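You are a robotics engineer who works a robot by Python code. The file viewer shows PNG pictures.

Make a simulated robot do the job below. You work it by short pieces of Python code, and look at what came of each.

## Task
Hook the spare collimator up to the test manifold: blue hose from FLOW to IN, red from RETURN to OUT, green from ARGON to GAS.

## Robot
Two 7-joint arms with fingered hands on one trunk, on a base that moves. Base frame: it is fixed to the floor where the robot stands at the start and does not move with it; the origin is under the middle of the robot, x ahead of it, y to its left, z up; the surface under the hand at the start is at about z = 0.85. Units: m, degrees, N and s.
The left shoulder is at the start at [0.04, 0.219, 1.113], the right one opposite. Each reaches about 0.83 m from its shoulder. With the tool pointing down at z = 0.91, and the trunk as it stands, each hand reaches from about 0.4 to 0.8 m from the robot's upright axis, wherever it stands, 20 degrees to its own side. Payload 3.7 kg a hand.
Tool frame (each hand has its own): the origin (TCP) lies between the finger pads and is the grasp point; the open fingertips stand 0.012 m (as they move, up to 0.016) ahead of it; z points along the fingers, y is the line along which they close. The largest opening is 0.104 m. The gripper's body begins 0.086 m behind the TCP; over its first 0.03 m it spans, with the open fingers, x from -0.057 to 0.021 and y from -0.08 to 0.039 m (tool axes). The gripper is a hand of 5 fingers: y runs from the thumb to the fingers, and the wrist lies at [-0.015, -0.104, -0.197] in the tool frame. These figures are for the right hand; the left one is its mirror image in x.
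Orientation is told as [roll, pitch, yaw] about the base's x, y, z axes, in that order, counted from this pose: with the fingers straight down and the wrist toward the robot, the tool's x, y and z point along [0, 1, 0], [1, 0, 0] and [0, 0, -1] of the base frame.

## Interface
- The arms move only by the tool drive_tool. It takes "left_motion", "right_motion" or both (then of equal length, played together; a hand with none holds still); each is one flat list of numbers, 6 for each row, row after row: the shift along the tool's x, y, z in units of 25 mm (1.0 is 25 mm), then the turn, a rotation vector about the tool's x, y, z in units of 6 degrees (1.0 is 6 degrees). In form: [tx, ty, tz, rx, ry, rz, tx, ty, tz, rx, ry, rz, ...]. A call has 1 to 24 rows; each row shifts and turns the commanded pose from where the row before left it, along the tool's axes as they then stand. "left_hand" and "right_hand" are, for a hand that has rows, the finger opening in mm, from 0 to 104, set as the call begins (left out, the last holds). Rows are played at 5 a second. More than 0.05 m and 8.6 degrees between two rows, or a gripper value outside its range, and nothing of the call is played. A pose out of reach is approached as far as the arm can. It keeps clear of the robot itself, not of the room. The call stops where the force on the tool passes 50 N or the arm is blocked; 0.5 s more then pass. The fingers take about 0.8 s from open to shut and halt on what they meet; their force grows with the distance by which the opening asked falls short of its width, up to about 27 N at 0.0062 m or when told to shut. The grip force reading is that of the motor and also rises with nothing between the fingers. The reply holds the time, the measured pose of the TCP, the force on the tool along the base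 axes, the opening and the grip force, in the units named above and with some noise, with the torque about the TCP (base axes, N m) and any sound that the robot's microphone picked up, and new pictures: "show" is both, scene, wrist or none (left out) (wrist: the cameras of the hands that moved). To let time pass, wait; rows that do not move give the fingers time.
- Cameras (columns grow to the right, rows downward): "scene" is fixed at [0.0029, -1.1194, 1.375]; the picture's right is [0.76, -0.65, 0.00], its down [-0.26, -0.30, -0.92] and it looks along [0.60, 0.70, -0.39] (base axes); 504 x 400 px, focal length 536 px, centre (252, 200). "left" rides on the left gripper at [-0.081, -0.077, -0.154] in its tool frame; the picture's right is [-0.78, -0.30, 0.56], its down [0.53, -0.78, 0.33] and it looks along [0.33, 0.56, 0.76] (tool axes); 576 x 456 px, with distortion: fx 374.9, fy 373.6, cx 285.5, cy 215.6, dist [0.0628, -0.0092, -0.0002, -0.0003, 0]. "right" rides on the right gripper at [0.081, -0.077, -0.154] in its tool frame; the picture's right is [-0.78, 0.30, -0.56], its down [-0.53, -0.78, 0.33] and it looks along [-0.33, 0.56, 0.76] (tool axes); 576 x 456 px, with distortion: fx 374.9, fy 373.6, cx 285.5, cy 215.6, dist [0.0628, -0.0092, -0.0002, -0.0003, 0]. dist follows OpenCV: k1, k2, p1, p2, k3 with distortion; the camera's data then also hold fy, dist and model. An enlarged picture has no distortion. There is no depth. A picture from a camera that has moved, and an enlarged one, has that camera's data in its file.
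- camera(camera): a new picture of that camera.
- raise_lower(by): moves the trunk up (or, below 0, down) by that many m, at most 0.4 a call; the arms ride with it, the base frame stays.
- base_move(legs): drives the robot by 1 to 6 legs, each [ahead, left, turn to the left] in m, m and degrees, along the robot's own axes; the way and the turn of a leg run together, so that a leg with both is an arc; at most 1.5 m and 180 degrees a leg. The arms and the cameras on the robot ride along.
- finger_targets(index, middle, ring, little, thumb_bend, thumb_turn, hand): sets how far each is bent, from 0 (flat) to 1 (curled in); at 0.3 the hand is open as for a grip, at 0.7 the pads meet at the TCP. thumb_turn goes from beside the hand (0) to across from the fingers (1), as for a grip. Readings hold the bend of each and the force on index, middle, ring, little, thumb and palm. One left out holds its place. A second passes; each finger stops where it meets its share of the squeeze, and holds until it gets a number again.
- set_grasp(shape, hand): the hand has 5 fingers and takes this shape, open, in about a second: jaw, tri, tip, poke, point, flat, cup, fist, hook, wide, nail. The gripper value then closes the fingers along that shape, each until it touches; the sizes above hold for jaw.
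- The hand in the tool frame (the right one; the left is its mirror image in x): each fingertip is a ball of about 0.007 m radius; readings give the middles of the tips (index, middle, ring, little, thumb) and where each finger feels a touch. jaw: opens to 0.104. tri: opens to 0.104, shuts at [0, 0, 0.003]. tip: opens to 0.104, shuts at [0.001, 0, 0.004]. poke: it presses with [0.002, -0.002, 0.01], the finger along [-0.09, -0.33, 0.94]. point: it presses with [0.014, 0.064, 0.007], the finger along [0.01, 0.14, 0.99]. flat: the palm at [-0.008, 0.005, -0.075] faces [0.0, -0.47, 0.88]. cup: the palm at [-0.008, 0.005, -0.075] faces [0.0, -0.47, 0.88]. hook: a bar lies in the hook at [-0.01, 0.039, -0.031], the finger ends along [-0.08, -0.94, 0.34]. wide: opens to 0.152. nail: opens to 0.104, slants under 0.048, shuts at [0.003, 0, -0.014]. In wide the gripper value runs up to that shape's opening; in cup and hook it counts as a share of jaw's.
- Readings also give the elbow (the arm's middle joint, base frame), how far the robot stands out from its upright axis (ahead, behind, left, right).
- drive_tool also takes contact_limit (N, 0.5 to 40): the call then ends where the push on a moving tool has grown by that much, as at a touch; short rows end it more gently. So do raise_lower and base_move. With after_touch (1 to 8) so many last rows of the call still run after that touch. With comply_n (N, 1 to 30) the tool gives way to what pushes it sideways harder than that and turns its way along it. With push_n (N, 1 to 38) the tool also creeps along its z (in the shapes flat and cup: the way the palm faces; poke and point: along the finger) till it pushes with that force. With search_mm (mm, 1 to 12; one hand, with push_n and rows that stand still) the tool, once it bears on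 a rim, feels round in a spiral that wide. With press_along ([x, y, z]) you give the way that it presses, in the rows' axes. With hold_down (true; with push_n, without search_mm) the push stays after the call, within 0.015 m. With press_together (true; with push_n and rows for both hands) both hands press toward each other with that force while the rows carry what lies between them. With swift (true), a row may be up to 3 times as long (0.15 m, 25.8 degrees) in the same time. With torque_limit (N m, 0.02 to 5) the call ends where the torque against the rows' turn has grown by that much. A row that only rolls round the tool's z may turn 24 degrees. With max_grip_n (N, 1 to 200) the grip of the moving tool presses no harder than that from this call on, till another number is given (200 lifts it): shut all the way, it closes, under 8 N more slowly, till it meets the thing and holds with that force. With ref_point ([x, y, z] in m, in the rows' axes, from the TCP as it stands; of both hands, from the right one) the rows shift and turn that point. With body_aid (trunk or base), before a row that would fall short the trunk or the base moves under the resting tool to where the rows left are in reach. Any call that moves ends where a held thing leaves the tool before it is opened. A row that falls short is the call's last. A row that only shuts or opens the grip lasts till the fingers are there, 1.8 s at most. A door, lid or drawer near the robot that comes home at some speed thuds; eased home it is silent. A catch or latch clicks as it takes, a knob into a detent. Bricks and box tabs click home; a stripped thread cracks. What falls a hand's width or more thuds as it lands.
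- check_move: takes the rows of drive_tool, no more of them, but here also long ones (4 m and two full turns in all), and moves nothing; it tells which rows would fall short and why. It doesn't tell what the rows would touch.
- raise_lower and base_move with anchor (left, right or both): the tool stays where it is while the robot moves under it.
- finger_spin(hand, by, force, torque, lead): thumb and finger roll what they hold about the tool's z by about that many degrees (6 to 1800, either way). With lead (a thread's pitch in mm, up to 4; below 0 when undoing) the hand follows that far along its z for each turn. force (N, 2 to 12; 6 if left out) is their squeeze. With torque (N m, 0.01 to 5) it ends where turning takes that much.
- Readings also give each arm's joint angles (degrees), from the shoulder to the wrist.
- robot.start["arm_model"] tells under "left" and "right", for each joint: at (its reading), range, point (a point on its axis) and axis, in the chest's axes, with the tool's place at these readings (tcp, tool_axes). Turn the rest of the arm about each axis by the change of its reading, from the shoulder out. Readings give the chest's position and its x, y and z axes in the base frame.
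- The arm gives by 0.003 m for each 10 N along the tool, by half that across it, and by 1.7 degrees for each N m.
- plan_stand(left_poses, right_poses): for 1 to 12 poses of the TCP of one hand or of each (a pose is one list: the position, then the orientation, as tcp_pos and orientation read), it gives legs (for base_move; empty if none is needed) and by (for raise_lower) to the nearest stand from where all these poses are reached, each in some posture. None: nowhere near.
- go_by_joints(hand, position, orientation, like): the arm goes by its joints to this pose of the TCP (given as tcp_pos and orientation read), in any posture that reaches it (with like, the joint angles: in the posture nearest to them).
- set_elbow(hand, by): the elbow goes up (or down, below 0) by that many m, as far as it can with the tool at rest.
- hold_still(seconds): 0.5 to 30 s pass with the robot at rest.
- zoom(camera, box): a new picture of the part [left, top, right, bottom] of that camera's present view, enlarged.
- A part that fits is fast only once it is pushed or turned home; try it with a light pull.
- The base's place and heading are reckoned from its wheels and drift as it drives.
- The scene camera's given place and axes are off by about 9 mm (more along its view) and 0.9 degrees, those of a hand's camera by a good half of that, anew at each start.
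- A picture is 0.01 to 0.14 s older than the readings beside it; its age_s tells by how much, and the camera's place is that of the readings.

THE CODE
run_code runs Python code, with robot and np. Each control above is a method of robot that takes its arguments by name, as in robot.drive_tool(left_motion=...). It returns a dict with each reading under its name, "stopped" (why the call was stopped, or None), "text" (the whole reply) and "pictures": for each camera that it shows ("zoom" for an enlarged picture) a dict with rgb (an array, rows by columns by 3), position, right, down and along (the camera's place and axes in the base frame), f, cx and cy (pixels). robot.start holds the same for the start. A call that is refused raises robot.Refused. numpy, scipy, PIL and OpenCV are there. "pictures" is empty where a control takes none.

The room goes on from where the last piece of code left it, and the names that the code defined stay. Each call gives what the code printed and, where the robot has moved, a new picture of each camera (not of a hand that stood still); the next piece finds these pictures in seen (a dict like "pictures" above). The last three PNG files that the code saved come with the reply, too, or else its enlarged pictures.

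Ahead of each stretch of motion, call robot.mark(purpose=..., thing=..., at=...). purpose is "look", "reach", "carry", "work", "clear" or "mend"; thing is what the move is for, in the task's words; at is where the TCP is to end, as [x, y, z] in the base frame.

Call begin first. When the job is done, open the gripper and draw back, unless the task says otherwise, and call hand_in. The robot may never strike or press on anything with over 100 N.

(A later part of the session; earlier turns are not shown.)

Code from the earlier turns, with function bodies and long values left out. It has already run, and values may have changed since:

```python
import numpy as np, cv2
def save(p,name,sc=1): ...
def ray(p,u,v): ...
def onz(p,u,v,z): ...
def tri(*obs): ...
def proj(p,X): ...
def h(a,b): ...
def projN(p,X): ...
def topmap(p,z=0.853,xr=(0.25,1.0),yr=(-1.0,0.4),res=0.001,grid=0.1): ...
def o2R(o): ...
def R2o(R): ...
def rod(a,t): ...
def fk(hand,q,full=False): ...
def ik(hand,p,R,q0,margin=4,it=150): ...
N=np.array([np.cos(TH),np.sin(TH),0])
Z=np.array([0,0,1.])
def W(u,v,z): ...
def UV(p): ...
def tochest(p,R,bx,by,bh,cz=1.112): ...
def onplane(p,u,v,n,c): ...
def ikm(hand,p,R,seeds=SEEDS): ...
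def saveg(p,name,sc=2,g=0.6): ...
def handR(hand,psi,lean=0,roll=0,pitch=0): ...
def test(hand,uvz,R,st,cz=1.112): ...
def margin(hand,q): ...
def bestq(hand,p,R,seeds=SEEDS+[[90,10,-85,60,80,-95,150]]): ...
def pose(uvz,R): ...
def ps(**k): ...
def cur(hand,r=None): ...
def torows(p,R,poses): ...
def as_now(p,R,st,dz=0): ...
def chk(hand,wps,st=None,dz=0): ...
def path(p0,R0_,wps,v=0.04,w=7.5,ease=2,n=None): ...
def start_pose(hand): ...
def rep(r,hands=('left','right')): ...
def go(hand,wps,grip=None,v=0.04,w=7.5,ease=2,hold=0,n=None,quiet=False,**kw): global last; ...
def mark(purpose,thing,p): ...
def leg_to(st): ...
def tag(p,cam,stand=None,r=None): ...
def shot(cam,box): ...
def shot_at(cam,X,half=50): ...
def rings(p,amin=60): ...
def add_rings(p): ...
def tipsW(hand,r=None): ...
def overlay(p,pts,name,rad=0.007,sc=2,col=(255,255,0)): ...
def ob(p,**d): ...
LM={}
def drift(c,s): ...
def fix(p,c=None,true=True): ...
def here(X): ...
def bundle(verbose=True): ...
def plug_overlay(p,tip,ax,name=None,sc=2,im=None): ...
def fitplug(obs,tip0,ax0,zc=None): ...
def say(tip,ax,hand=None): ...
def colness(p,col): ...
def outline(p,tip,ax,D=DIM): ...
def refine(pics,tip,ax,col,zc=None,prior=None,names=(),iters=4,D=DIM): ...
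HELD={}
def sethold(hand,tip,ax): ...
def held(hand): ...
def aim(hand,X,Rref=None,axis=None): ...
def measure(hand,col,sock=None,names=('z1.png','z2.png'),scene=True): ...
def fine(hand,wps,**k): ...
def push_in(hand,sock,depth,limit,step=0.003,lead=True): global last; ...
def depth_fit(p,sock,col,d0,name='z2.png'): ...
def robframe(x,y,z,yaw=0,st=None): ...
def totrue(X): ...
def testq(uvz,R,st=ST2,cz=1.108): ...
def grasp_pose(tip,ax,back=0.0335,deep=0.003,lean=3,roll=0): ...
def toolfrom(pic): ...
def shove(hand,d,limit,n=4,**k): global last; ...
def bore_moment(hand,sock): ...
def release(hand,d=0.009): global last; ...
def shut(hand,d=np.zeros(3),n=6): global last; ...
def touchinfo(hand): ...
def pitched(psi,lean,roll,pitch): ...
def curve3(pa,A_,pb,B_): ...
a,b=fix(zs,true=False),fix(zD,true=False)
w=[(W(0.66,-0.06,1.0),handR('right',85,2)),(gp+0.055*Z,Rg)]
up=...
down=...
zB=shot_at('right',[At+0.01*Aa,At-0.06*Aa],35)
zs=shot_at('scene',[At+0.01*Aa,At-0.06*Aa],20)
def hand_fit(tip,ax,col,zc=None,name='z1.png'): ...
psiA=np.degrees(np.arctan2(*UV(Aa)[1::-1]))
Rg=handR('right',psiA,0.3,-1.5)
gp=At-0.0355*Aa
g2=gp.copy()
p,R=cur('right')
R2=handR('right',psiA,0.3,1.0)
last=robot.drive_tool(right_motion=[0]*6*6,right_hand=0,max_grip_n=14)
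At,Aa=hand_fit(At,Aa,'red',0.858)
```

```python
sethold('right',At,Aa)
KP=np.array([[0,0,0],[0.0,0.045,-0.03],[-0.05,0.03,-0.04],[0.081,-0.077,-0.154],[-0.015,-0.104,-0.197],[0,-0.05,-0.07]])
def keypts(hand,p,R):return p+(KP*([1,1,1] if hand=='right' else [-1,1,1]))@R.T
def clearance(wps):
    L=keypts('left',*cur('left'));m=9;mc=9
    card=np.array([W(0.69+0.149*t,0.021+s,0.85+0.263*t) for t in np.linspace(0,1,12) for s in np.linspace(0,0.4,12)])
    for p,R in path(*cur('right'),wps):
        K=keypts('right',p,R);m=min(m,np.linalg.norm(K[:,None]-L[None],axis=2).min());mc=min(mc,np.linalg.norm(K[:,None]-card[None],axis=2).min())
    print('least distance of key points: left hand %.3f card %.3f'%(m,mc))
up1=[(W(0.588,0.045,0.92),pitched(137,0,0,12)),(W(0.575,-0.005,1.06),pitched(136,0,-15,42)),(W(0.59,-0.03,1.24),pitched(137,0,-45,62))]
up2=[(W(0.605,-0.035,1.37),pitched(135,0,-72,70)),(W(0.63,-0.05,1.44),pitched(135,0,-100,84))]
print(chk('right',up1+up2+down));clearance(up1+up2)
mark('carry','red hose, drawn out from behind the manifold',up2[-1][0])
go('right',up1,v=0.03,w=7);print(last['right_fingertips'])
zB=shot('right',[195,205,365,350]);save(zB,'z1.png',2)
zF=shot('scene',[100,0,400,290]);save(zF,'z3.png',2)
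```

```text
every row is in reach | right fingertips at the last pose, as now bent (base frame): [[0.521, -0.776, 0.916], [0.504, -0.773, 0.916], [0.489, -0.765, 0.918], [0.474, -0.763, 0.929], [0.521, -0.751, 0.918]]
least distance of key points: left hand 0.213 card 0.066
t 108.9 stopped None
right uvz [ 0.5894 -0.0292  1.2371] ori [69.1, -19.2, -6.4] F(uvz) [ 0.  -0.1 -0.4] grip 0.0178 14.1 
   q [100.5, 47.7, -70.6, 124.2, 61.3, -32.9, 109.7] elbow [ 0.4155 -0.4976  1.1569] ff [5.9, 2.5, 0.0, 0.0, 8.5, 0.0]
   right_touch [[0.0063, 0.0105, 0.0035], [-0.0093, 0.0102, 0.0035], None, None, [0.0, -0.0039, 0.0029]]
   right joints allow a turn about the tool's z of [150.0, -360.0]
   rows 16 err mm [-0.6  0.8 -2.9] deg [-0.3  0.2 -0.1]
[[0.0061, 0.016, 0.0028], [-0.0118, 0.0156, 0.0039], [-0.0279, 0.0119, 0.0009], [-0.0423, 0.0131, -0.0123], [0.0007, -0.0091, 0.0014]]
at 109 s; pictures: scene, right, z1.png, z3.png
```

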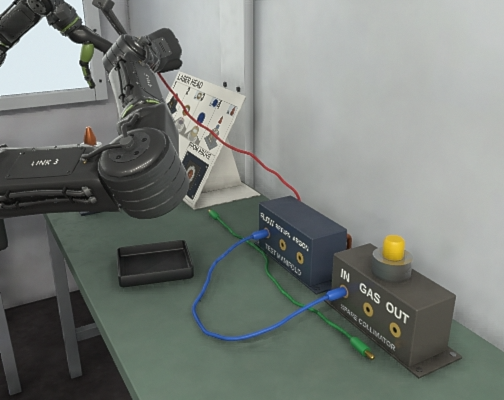

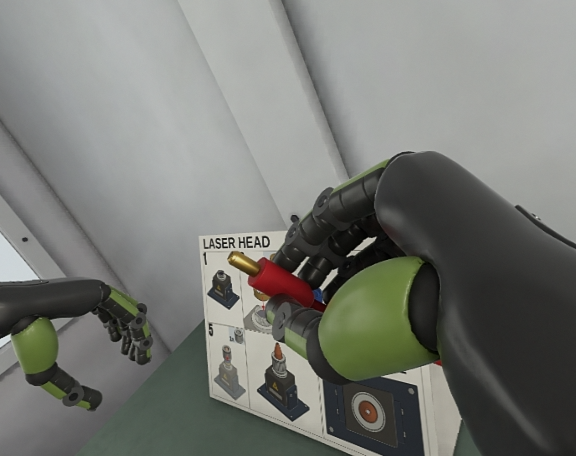

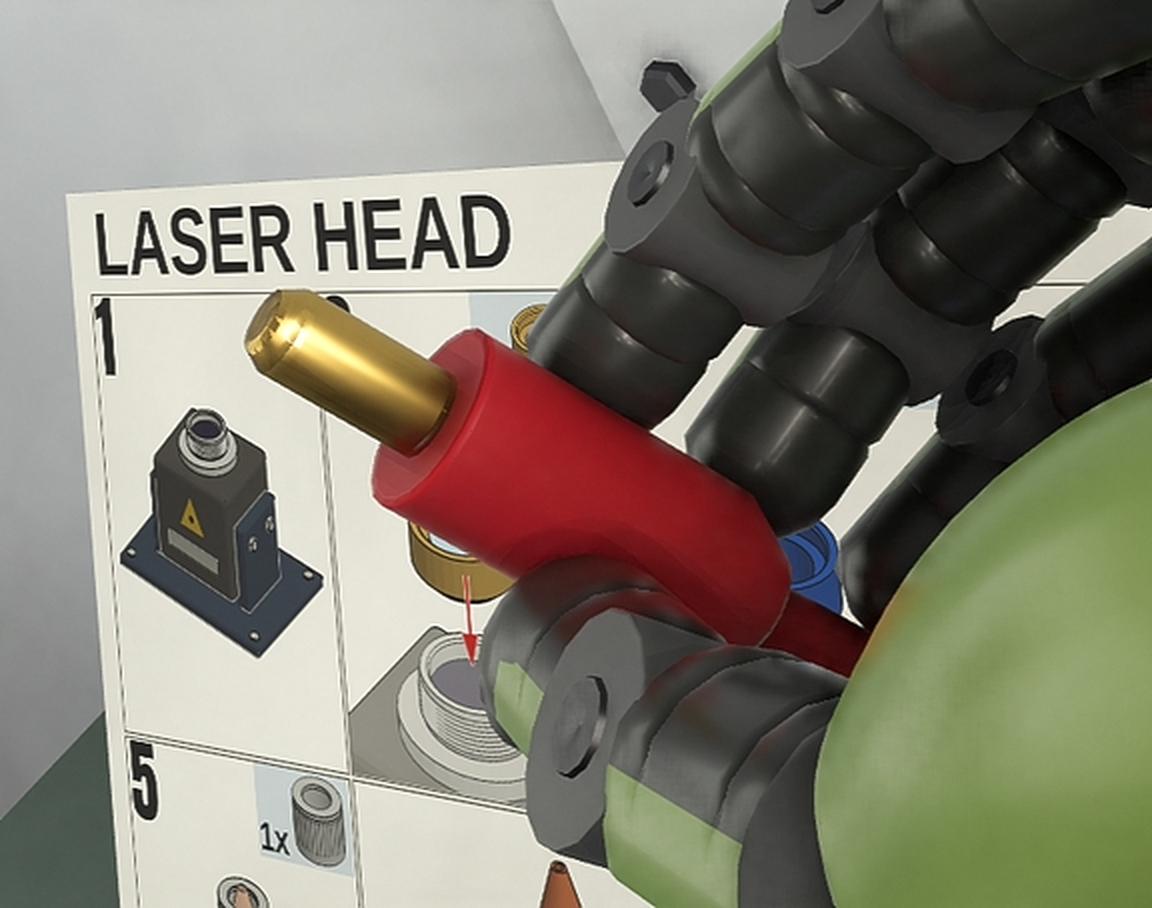

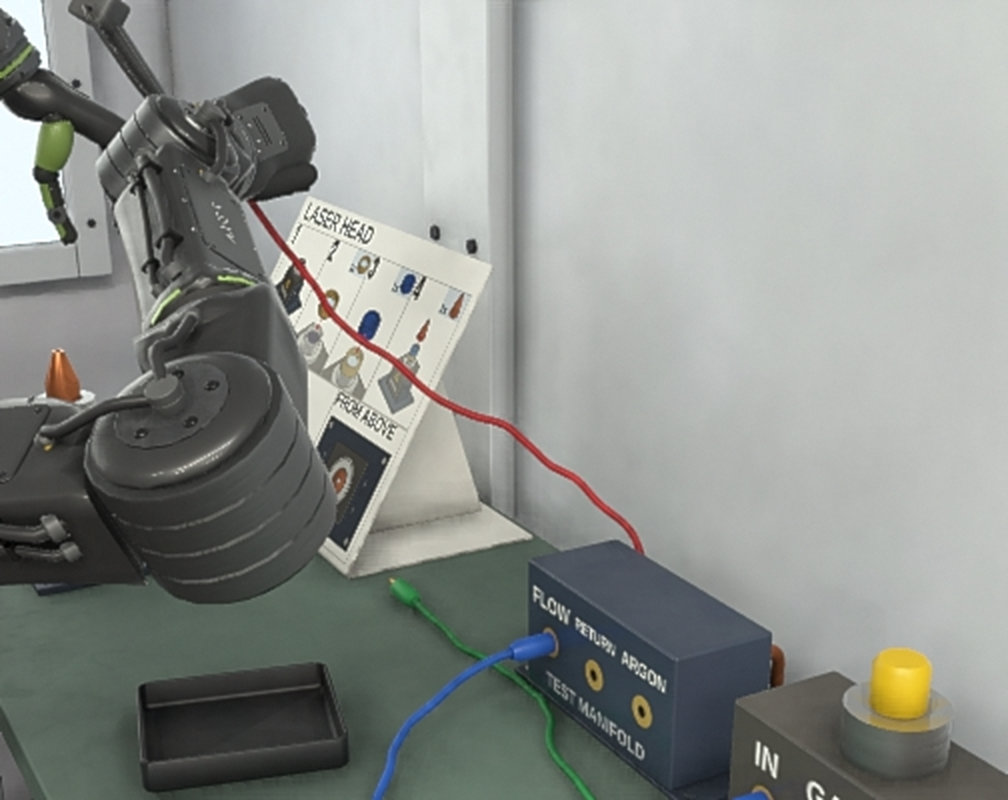

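```python
go('right',[(W(0.60,-0.03,1.36),pitched(135,0,-70,68))],v=0.025,ease=0,contact_limit=5);print(last['right_fingertips'])
zB=shot('right',[195,205,365,350]);save(zB,'z1.png',2)
zF=shot('scene',[100,0,400,290]);save(zF,'z3.png',2)
```

```text
t 114.2 stopped None
right uvz [ 0.5997 -0.0318  1.3611] ori [82.5, -20.6, -35.5] F(uvz) [ 1.  -1.4 -0.6] grip 0.0178 13.8 
   q [111.2, 34.6, -62.2, 123.2, 40.0, -67.9, 139.4] elbow [ 0.4492 -0.4426  1.2228] ff [5.9, 2.6, 0.1, 0.0, 8.5, 0.1]
   right_touch [[0.0067, 0.0109, 0.0031], [-0.0089, 0.0116, 0.0038], None, None, [0.0002, -0.0039, 0.0034]]
   right joints allow a turn about the tool's z of [70.0, -360.0]
   rows 5 err mm [-0.3 -1.8  1.1] deg [ 0.3 -0.2  0.2]
[[0.0061, 0.016, 0.0028], [-0.0118, 0.0156, 0.0039], [-0.0279, 0.0119, 0.0009], [-0.0423, 0.0131, -0.0123], [0.0007, -0.0091, 0.0014]]
at 114 s; pictures: scene, right, z1.png, z3.png
```

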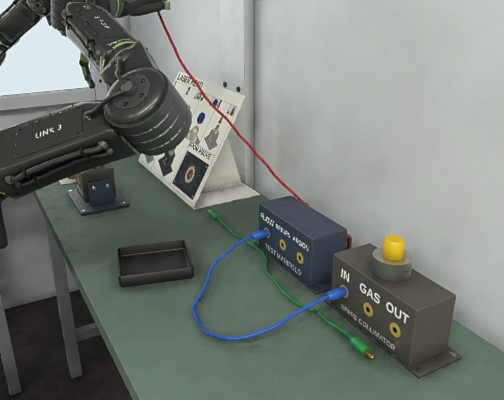

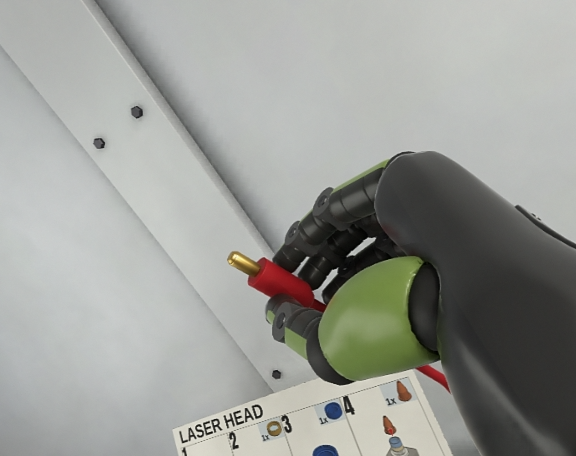

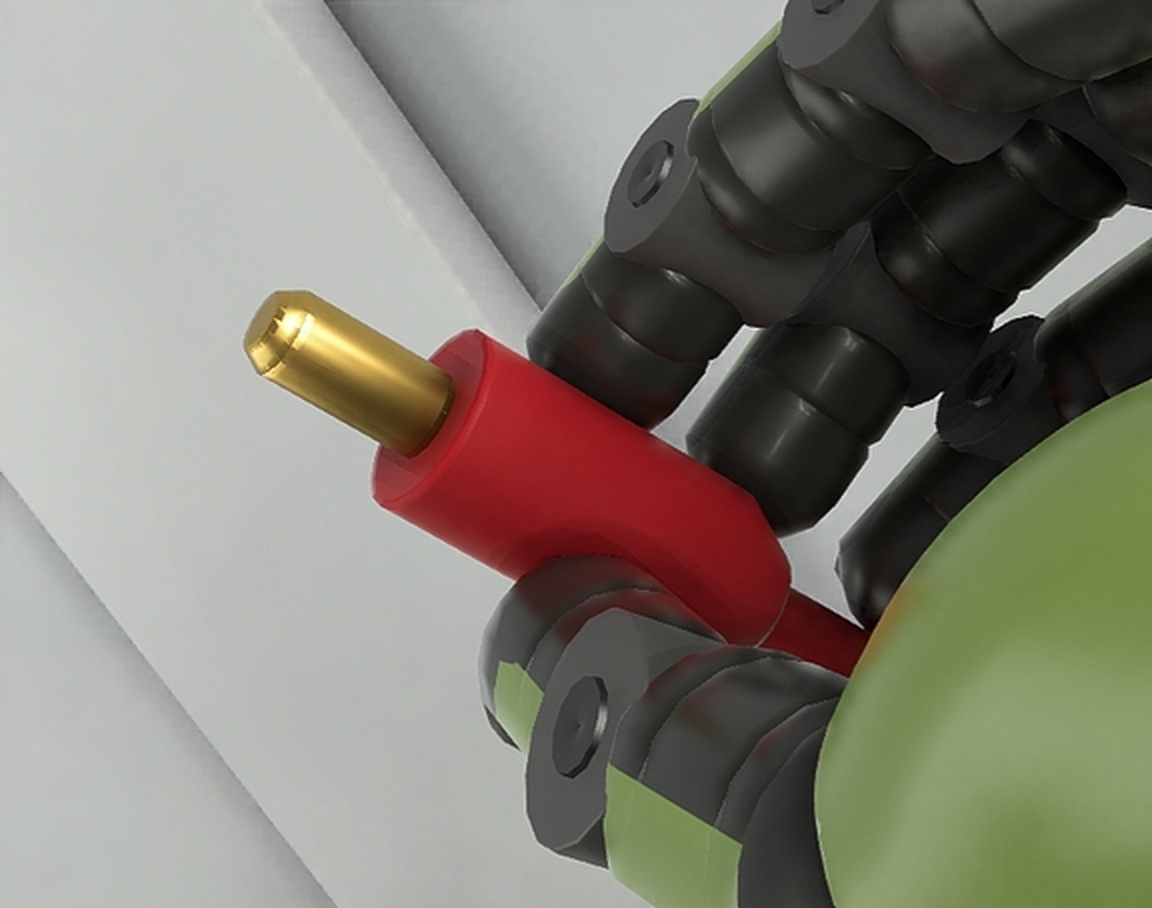

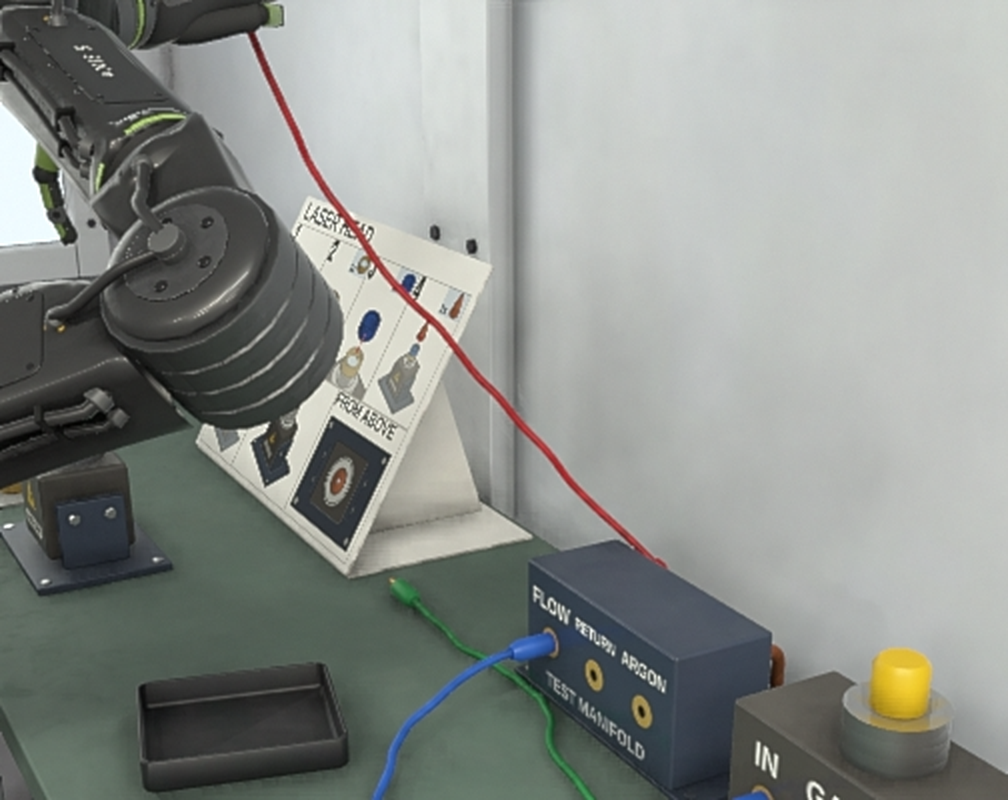

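```python
zG=shot('scene',[275,175,355,245]);save(zG,'z2.png',2);q=fix(zG,true=False)
qF=fix(zF,true=False)
for u_ in (0.815,0.83,0.845):print(UV(onplane(qF,*h(660,565),N,u_)))
```

```text
[ 0.815  -0.287   0.9539]
[ 0.83   -0.2661  0.9428]
[ 0.845  -0.2451  0.9316]
at 114 s; pictures: z2.png
```

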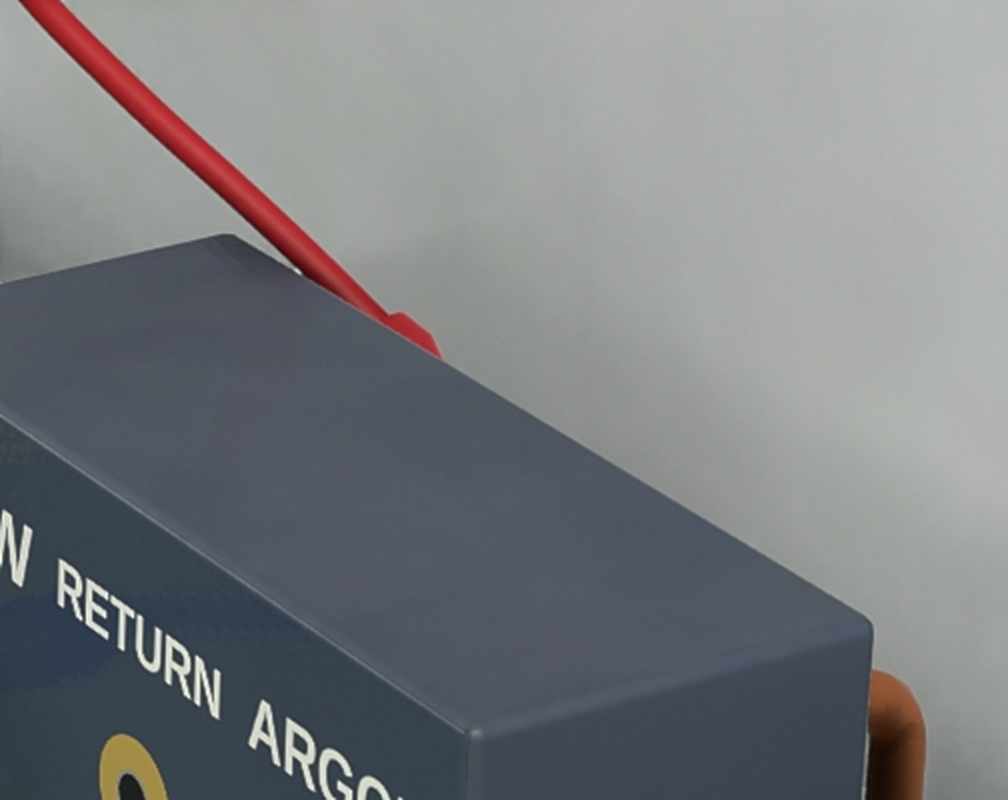

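```python
w=[(W(0.665,-0.085,1.43),pitched(133,0,-85,76))]
w2=[(W(0.70,-0.10,1.485),pitched(130,0,-97,84))]
print(chk('right',w+w2+[(W(0.66,-0.06,1.43),pitched(130,0,-100,86))]+down))
go('right',w,v=0.025,ease=0,contact_limit=4)
zF=shot('scene',[100,0,400,290]);save(zF,'z3.png',2)
```

```text
every row is in reach | right fingertips at the last pose, as now bent (base frame): [[0.52, -0.776, 0.919], [0.503, -0.773, 0.917], [0.488, -0.765, 0.919], [0.473, -0.763, 0.931], [0.521, -0.751, 0.92]]
t 119.4 stopped None
right uvz [ 0.6619 -0.0873  1.4285] ori [88.8, -13.7, -53.7] F(uvz) [-0.1 -0.9  0.1] grip 0.0178 13.4 
   q [117.1, 31.1, -63.1, 108.8, 37.5, -77.0, 142.2] elbow [ 0.4457 -0.4257  1.2527] ff [5.9, 2.6, 0.0, 0.1, 8.5, 0.1]
   right_touch [[0.006, 0.0109, 0.0034], [-0.0088, 0.011, 0.0043], None, None, [0.0002, -0.004, 0.003]]
   right joints allow a turn about the tool's z of [70.0, -360.0]
   rows 5 err mm [-3.1 -2.3 -1.5] deg [0.2 0.1 0.2]
at 120 s; pictures: scene, right, z3.png
```

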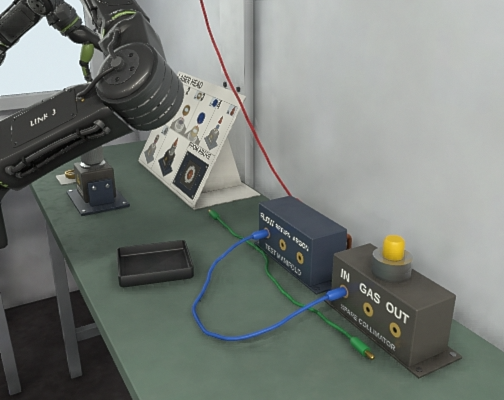

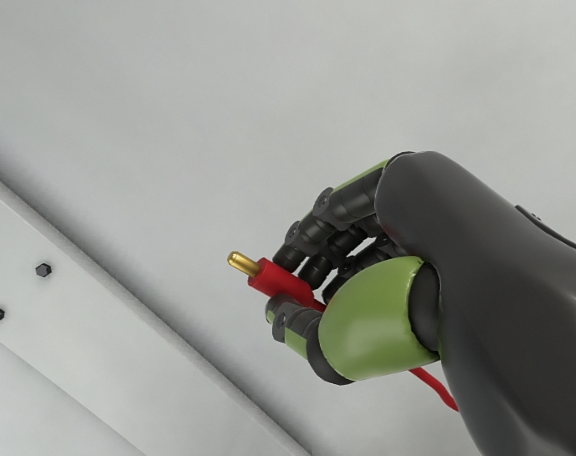

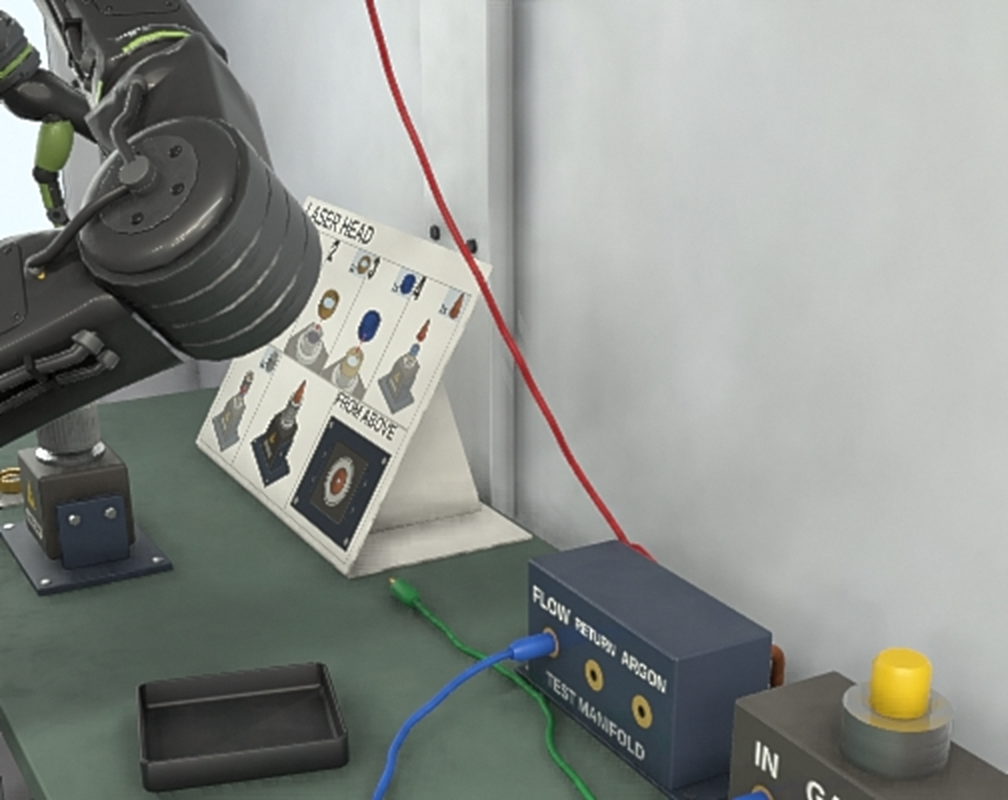

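```python
w=[(W(0.705,-0.105,1.478),pitched(130,0,-97,84)),(W(0.69,-0.085,1.465),pitched(128,0,-103,87))]
go('right',w,v=0.012,w=4,hold=3)
zF=shot('scene',[100,0,400,290]);save(zF,'z3.png',2)
```

```text
t 125.4 stopped None
right uvz [ 0.6916 -0.0852  1.4671] ori [91.1, -3.2, -77.1] F(uvz) [ 0.6  0.1 -1. ] grip 0.0175 13.7 
   q [126.4, 13.4, -68.2, 88.9, 31.3, -99.4, 151.3] elbow [ 0.4497 -0.3332  1.3042] ff [5.8, 2.7, 0.1, 0.0, 8.3, 0.0]
   left_mean force [0.12, -0.06, 0.21]
   right_mean force [-0.39, -0.23, -0.2]
   right_touch [[0.0059, 0.0116, 0.0042], [-0.0094, 0.0111, 0.0034], None, None, [0.0009, -0.0041, 0.0037]]
   right joints allow a turn about the tool's z of [50.0, -360.0]
   rows 14 err mm [ 1.6 -0.2  2.1] deg [-0.2 -0.5 -0.1]
at 126 s; pictures: scene, right, z3.png
```

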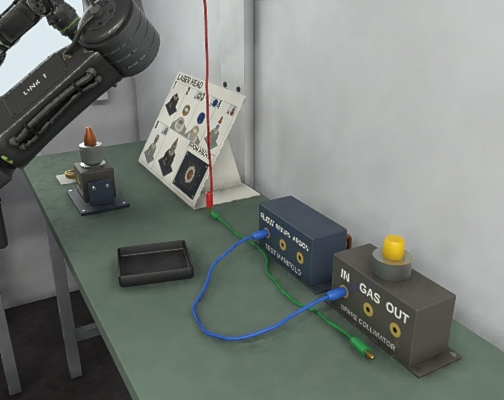

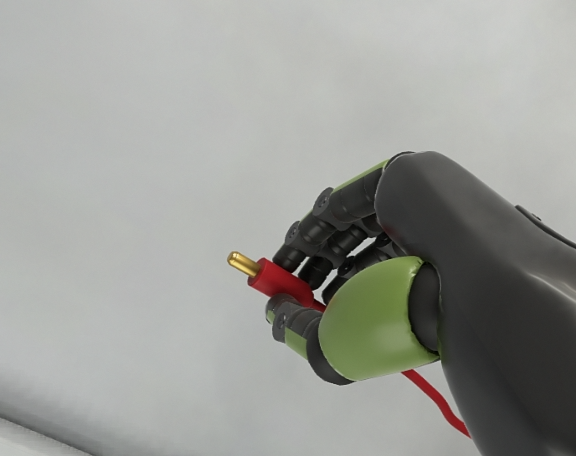

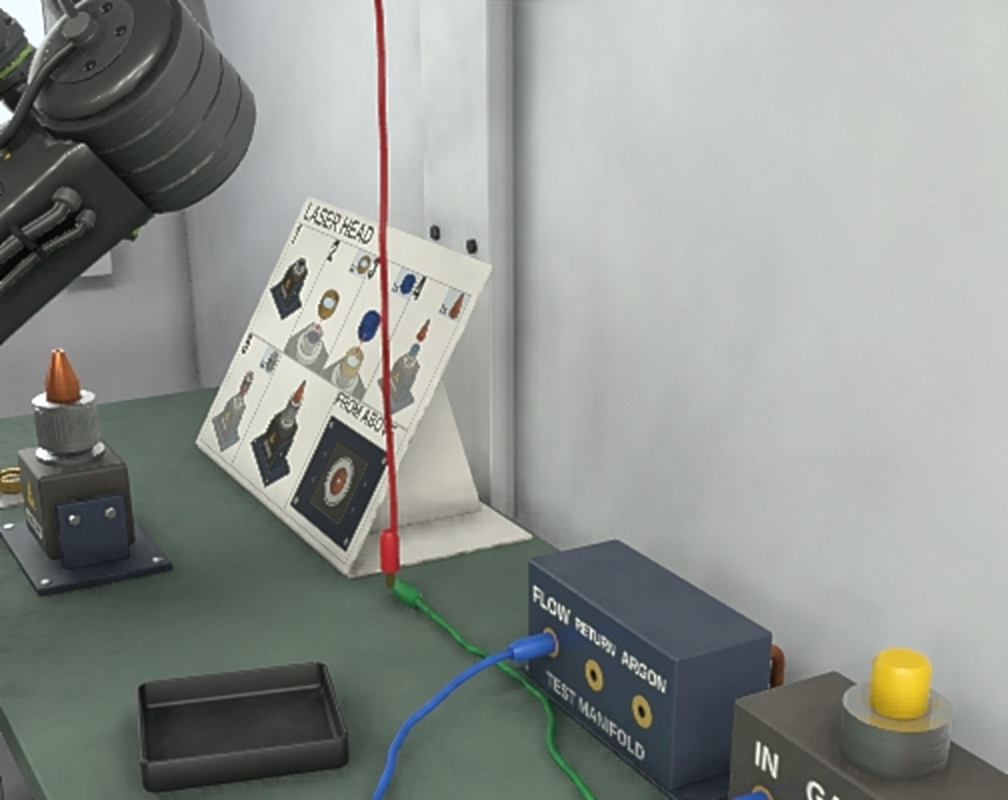

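```python
zG=shot('scene',[170,150,260,235]);save(zG,'z2.png',2)
q=fix(zG,true=False);m=(colness(q,'gold')>0.6)&(colness(q,'red')<0.5);m[:150]=0
print('tip by earlier picture',UV(onplane(fix(zF,true=False),*h(391,588),N,0.69)))
down=[(W(0.675,-0.075,1.425),pitched(120,0,-100,88)),(W(0.675,-0.26,1.28),pitched(-40,0,48,68)),(W(0.675,-0.47,1.09),pitched(-22,0,22,40)),(W(0.668,-0.60,0.965),pitched(-6,0,10,12))]
OUT=here(LM['OUT']);pre=aim('right',OUT-0.035*N+0.003*Z,handR('right',0,0,8))
print(chk('right',down+[pre,aim('right',OUT+0.024*N,pre[1])]));clearance(down+[pre])
pl=path(*cur('right'),down+[pre],0.032,6.5);print(len(pl))
for p,R in pl[::3]:print(UV(p).round(3),'pin',UV(R[:,0]).round(2),'cam',UV(keypts('right',p,R)[3]).round(3))
```

```text
tip by earlier picture [ 0.69   -0.085   0.8845]
every row is in reach | right fingertips at the last pose, as now bent (base frame): [[0.581, -0.782, 0.899], [0.563, -0.778, 0.899], [0.548, -0.771, 0.903], [0.534, -0.771, 0.915], [0.58, -0.756, 0.905]]
least distance of key points: left hand 0.219 card 0.335
28
[ 0.688 -0.082  1.459] pin [-0.04  0.04  1.  ] cam [ 0.513 -0.071  1.533]
[ 0.668 -0.089  1.393] pin [ 0.05 -0.02  1.  ] cam [ 0.502 -0.064  1.482]
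[ 0.67  -0.168  1.336] pin [ 0.17 -0.13  0.98] cam [ 0.52 -0.14  1.45]
[ 0.675 -0.259  1.281] pin [ 0.29 -0.24  0.93] cam [ 0.544 -0.231  1.416]
[ 0.675 -0.33   1.22 ] pin [ 0.44 -0.25  0.86] cam [ 0.571 -0.3    1.376]
[ 0.676 -0.399  1.156] pin [ 0.58 -0.27  0.77] cam [ 0.602 -0.369  1.329]
[ 0.675 -0.468  1.092] pin [ 0.71 -0.29  0.65] cam [ 0.634 -0.437  1.275]
[ 0.672 -0.54   1.029] pin [ 0.88 -0.2   0.44] cam [ 0.678 -0.504  1.216]
[ 0.668 -0.602  0.961] pin [ 0.98 -0.1   0.19] cam [ 0.72  -0.558  1.139]
[ 0.666 -0.63   0.908] pin [ 1.   -0.01  0.  ] cam [ 0.747 -0.575  1.071]
at 128 s; pictures: scene, z2.png
```

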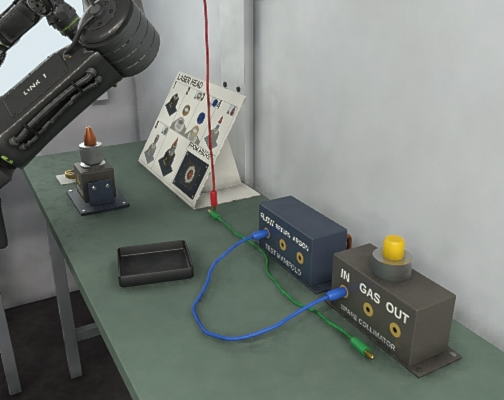

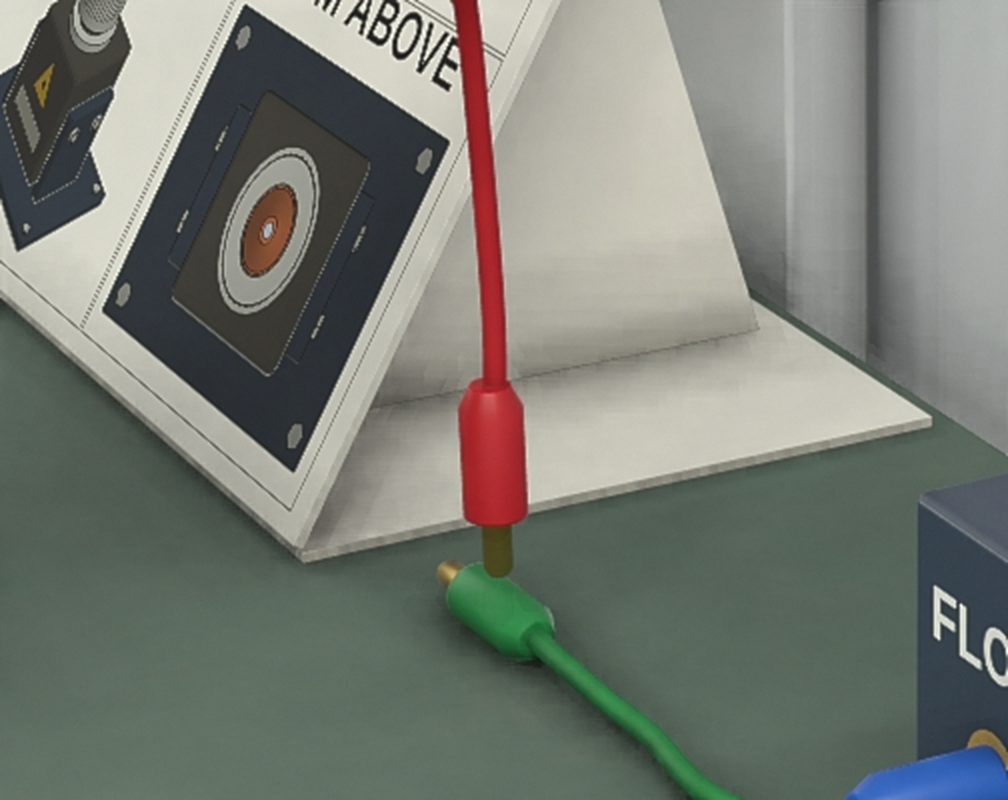

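```python
import inspect
print(cur('right'))
print(HELD)
```

```text
(array([ 0.6588, -0.2271,  1.4671]), array([[-0.0312,  0.2229,  0.9743],
       [ 0.0501, -0.9732,  0.2243],
       [ 0.9983,  0.0558,  0.0192]]))
{'left': (array([-0.0361, -0.0042,  0.0082]), array([-0.9915, -0.12  ,  0.0509])), 'right': (array([0.0341, 0.0042, 0.004 ]), array([ 1.    , -0.0046,  0.0036]))}
at 128 s; pictures: none, as the robot has not moved
```

```python
p=robot.camera(camera='scene')['pictures']['scene'];save(p,'s.png',2)
OUT=here(LM['OUT']);print(UV(OUT),list(LM.keys()))
print([ (UV(a).round(3)) for a,b in down], UV(pre[0]))
print(chk('right',down+[pre]));clearance(down+[pre])
```

```text
[ 0.7352 -0.6336  0.9006] ['ARGON', 'FLOW', 'GAS', 'IN', 'OUT', 'RETURN', 'bR_rear', 'bR_sh', 'bR_tip', 'boltB', 'boltF', 'gL_rear', 'gL_tip', 'gR_sh', 'gR_tip', 'rL_rear', 'rL_tip']
[array([ 0.675, -0.075,  1.425]), array([ 0.675, -0.26 ,  1.28 ]), array([ 0.675, -0.47 ,  1.09 ]), array([ 0.668, -0.6  ,  0.965])] [ 0.6661 -0.6298  0.908 ]
every row is in reach | right fingertips at the last pose, as now bent (base frame): [[0.523, -0.769, 0.902], [0.505, -0.766, 0.902], [0.49, -0.759, 0.906], [0.476, -0.758, 0.918], [0.522, -0.744, 0.908]]
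least distance of key points: left hand 0.219 card 0.335
at 128 s; pictures: scene, s.png
```

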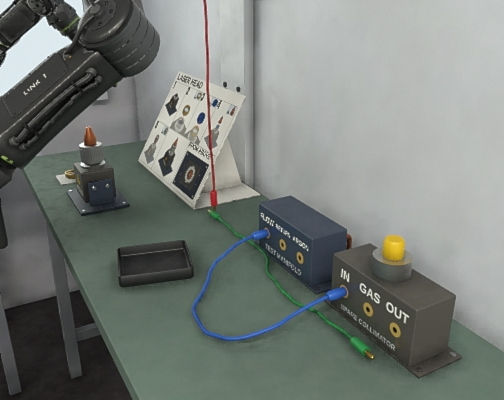

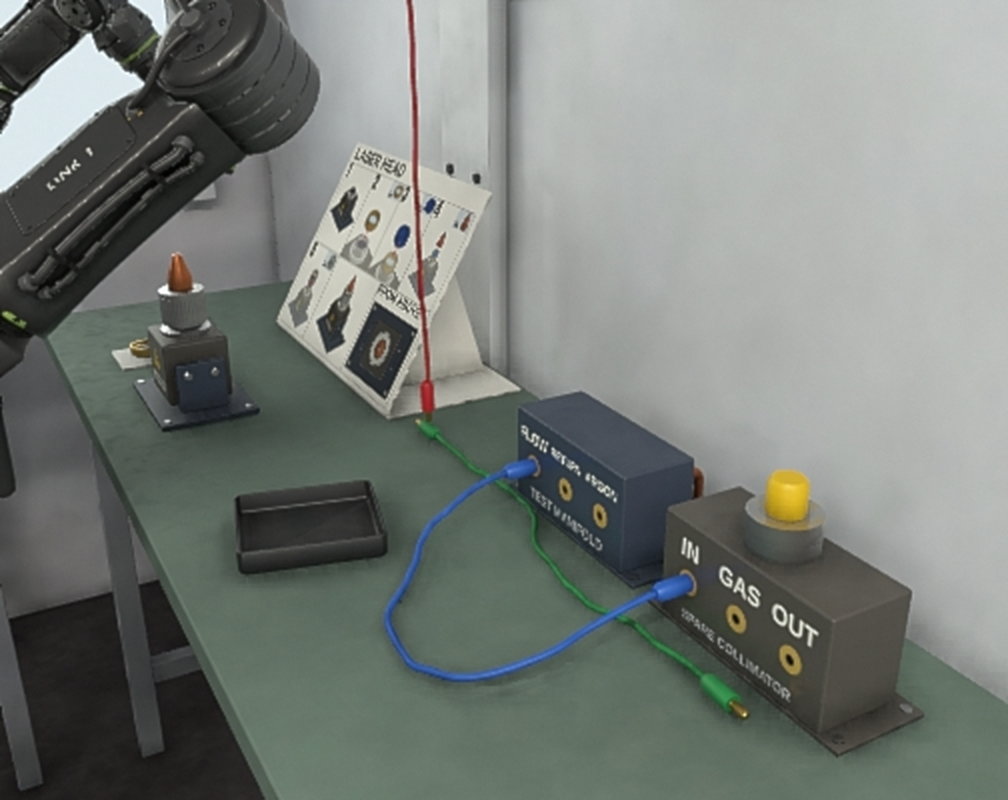

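```python
mark('carry','red hose plug to OUT',OUT-0.018*N)
go('right',down+[pre],v=0.032,w=6.5)
print(last['right_fingertips']);print({k:last[k] for k in last if 'touch' in k})
p=robot.camera(camera='scene')['pictures']['scene'];save(p,'s.png',2)
```

```text
t 137.0 stopped None
right uvz [ 0.6658 -0.6291  0.9092] ori [0.2, 8.2, -102.3] F(uvz) [ 0.7  1.3 -0.3] grip 0.0174 15.0 
   q [58.6, 16.8, 31.0, 68.1, -42.3, -102.1, 36.8] elbow [ 0.469  -0.3795  0.9696] ff [6.0, 2.2, 0.0, 0.0, 8.0, 0.0]
   right_touch [[0.0057, 0.0111, 0.0035], [-0.0089, 0.0117, 0.0033], None, None, [0.0009, -0.0041, 0.0021]]
   right joints allow a turn about the tool's z of [40.0, -130.0]
   rows 28 err mm [-0.3  0.7  1.2] deg [ 0.2 -0.1 -0. ]
[[0.0056, 0.0149, 0.0026], [-0.0118, 0.0162, 0.0027], [-0.0269, 0.0124, 0.0002], [-0.0423, 0.0131, -0.0123], [0.0, -0.0086, 0.0007]]
{'right_touch': [[0.0057, 0.0111, 0.0035], [-0.0089, 0.0117, 0.0033], None, None, [0.0009, -0.0041, 0.0021]]}
at 137 s; pictures: scene, right, s.png
```

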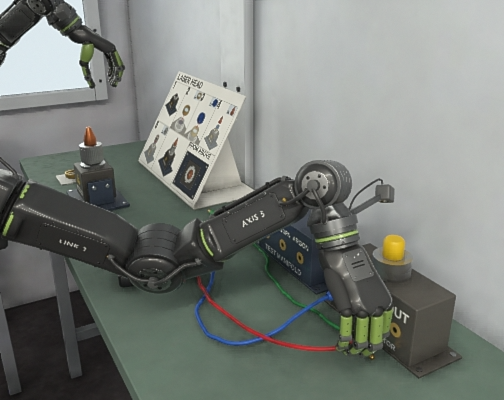

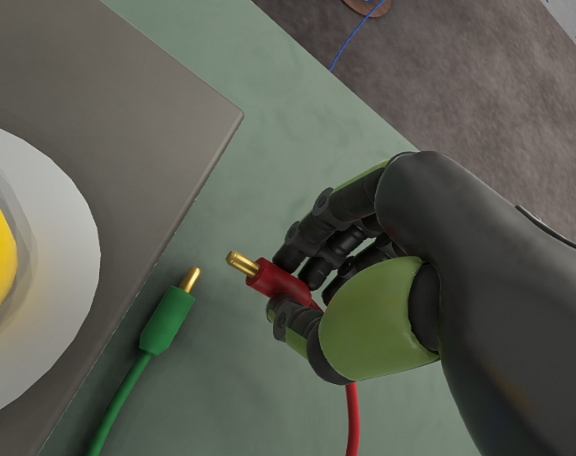

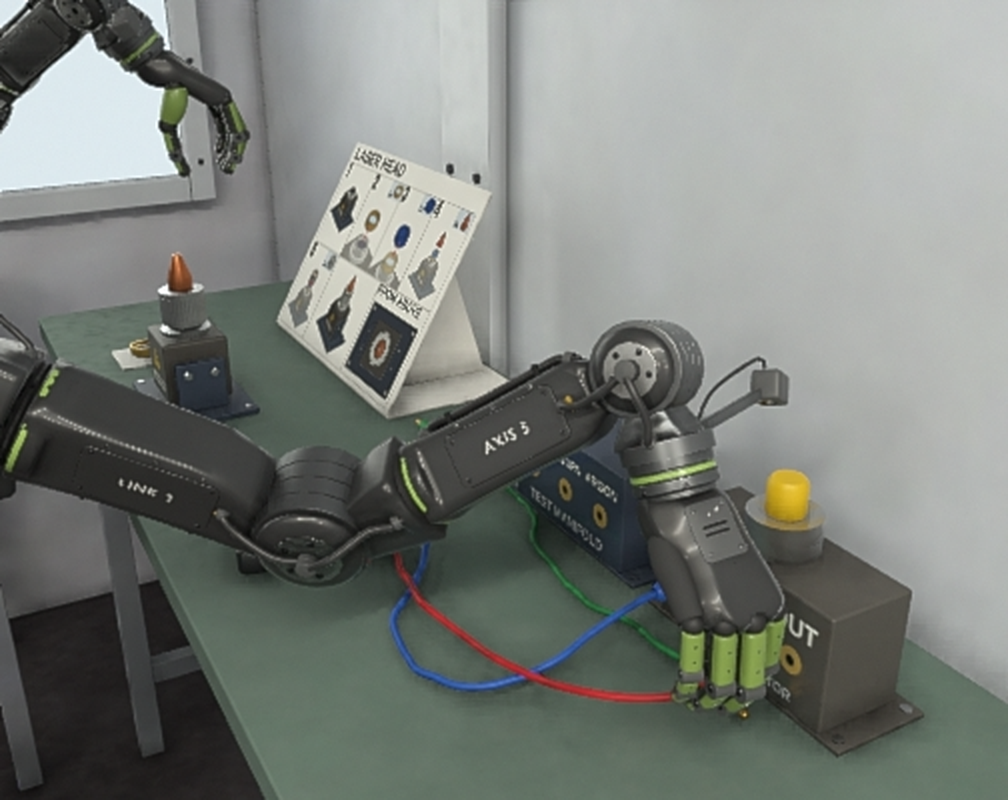

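```python
print(robot.start['arm_model']['right'])
print({k:last[k] for k in last if 'chest' in k})
print(HELD['right'])
t,x=hand_fit(*held('right'),'red')
print('tip - socket',(UV(t-OUT)*1000).round(1))
```

```text
{'at': [29.2, 83.44, 23.57, 115.28, 90.72, -106.98, 23.56], 'range': [[-66.0, 170.0], [-23.0, 147.0], [-147.0, 147.0], [2.0, 144.0], [-164.0, 164.0], [-115.0, 115.0], [-172.0, 172.0]], 'point': [[0.0391, -0.1483, 0.0009], [0.0391, -0.2168, 0.0011], [0.0444, -0.3114, -0.0082], [0.0689, -0.5329, -0.014], [0.1241, -0.5152, 0.0623], [0.2284, -0.4386, 0.2136], [0.2616, -0.4388, 0.1697]], 'axis': [[0.0, -1.0, 0.0021], [-0.8725, -0.001, -0.4887], [0.0558, -0.9937, -0.0976], [-0.7938, -0.1034, 0.5993], [0.5238, 0.3845, 0.7601], [0.319, -0.9159, 0.2435], [0.6025, -0.0024, -0.7981]], 'slides': [False, False, False, False, False, False, False], 'tcp': [0.333, -0.4242, 0.0164], 'tool_axes': [[0.0, 1.0, -0.0029], [1.0, 0.0, 0.0009], [0.0009, -0.0029, -1.0]]}
{'chest position': [0.1626, -0.083, 1.1133], 'chest axes': [[0.9691, -0.2465, -0.0016], [0.2465, 0.9691, -0.0001], [0.0016, -0.0003, 1.0]]}
(array([0.0341, 0.0042, 0.004 ]), array([ 1.    , -0.0046,  0.0036]))
edges [58] median res mm 0.07
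tip [ 0.6987 -0.6325  0.9015] heading -0.3 pitch -0.7
  in tool [32.9  4.3  7.3] [1.    0.001 0.016]
tip - socket [-36.5   1.1   0.9]
at 137 s; pictures: z1.png
```

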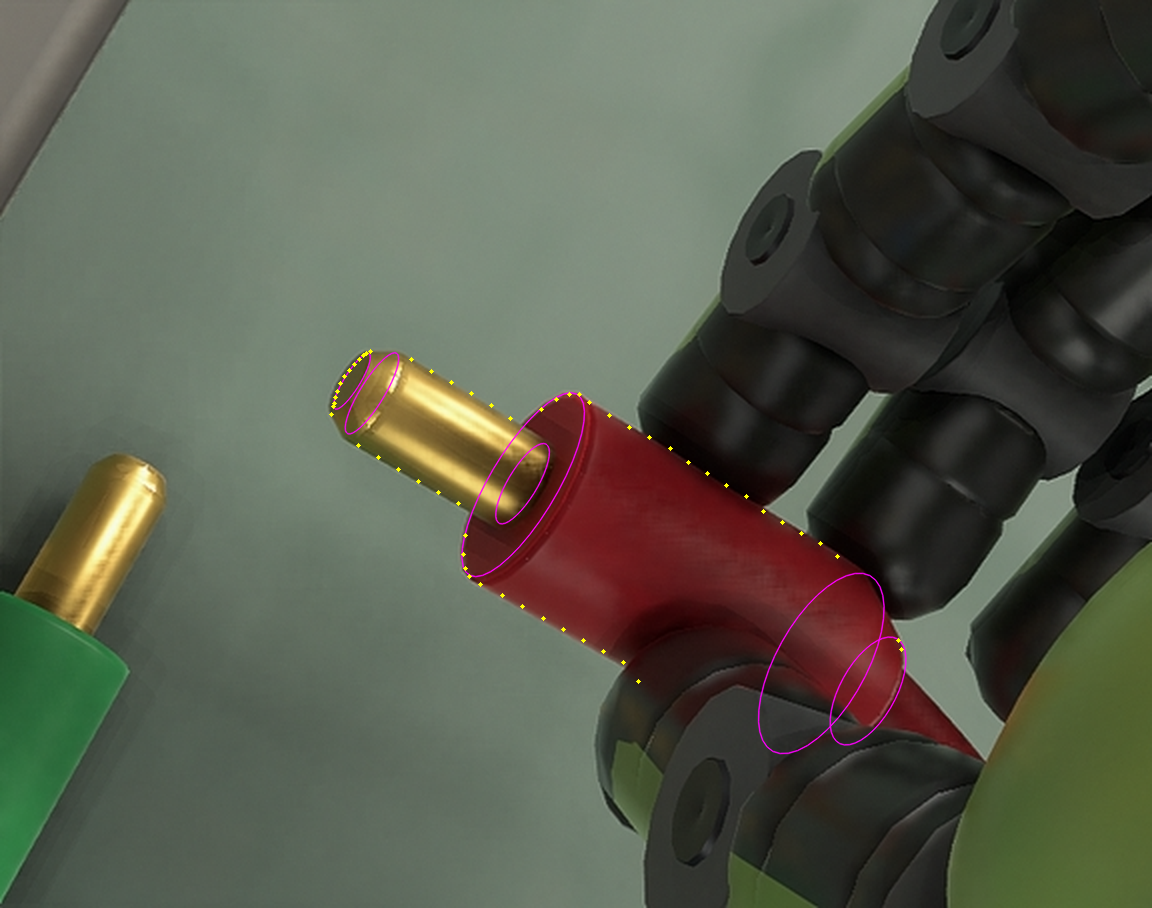

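```python
HELD['right']=(np.array([0.0335,0.0035,0.0053]),np.array([1,0.001,0.014])/np.linalg.norm([1,0.001,0.014]))
print((UV(held('right')[0]-OUT)*1000).round(1))
mark('work','red hose plug into OUT',aim('right',OUT+0.016*N)[0])
go('right',[aim('right',OUT-0.008*N),aim('right',OUT+0.009*N)],v=0.006,ease=1,contact_limit=4)
print((UV(held('right')[0]-OUT)*1000).round(1),last['right_touch'],last['right_fingertips'])
bore_moment('right','OUT')
save(shot_at('scene',[OUT,OUT+0.15*Z],45),'z2.png',2)
```

```text
[-35.9   1.6   3. ]
t 139.4 stopped stopped in row 9 (right hand): the force on the tool changed by as much as was asked; the commanded pose now lies on the row's line, as far along as the tool got
right uvz [ 0.6997 -0.6311  0.9057] ori [0.7, 8.4, -102.0] F(uvz) [-2.2 -0.8 -0.1] grip 0.0173 13.7 
   q [63.6, 17.7, 29.8, 56.5, -42.4, -97.1, 41.9] elbow [ 0.4737 -0.3828  0.9956] ff [5.5, 3.8, 0.1, 0.1, 8.2, 0.0]
   right_touch [[0.0059, 0.0109, 0.0045], [-0.0086, 0.0117, 0.004], None, None, [0.0, -0.0041, 0.0014]]
   right joints allow a turn about the tool's z of [30.0, -110.0]
   stopped in row 9 (right hand) the force on the tool changed by as much as was asked; the commanded pose now lies on the row's line, as far along as the tool got
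   rows 9 err mm [-11.   -0.3  -0.2] deg [ 0.2  0.1 -0. ]
[-2.  -0.3 -0.2] [[0.0059, 0.0109, 0.0045], [-0.0086, 0.0117, 0.004], None, None, [0.0, -0.0041, 0.0014]] [[0.0056, 0.0149, 0.0026], [-0.0108, 0.0158, 0.0039], [-0.0269, 0.0106, 0.0001], [-0.0423, 0.0131, -0.0123], [0.0, -0.0086, 0.0007]]
F [-2.2 -0.8 -0.1] moment at bore [ 0.022 -0.052 -0.003]
at 139 s; pictures: scene, right, z2.png
```

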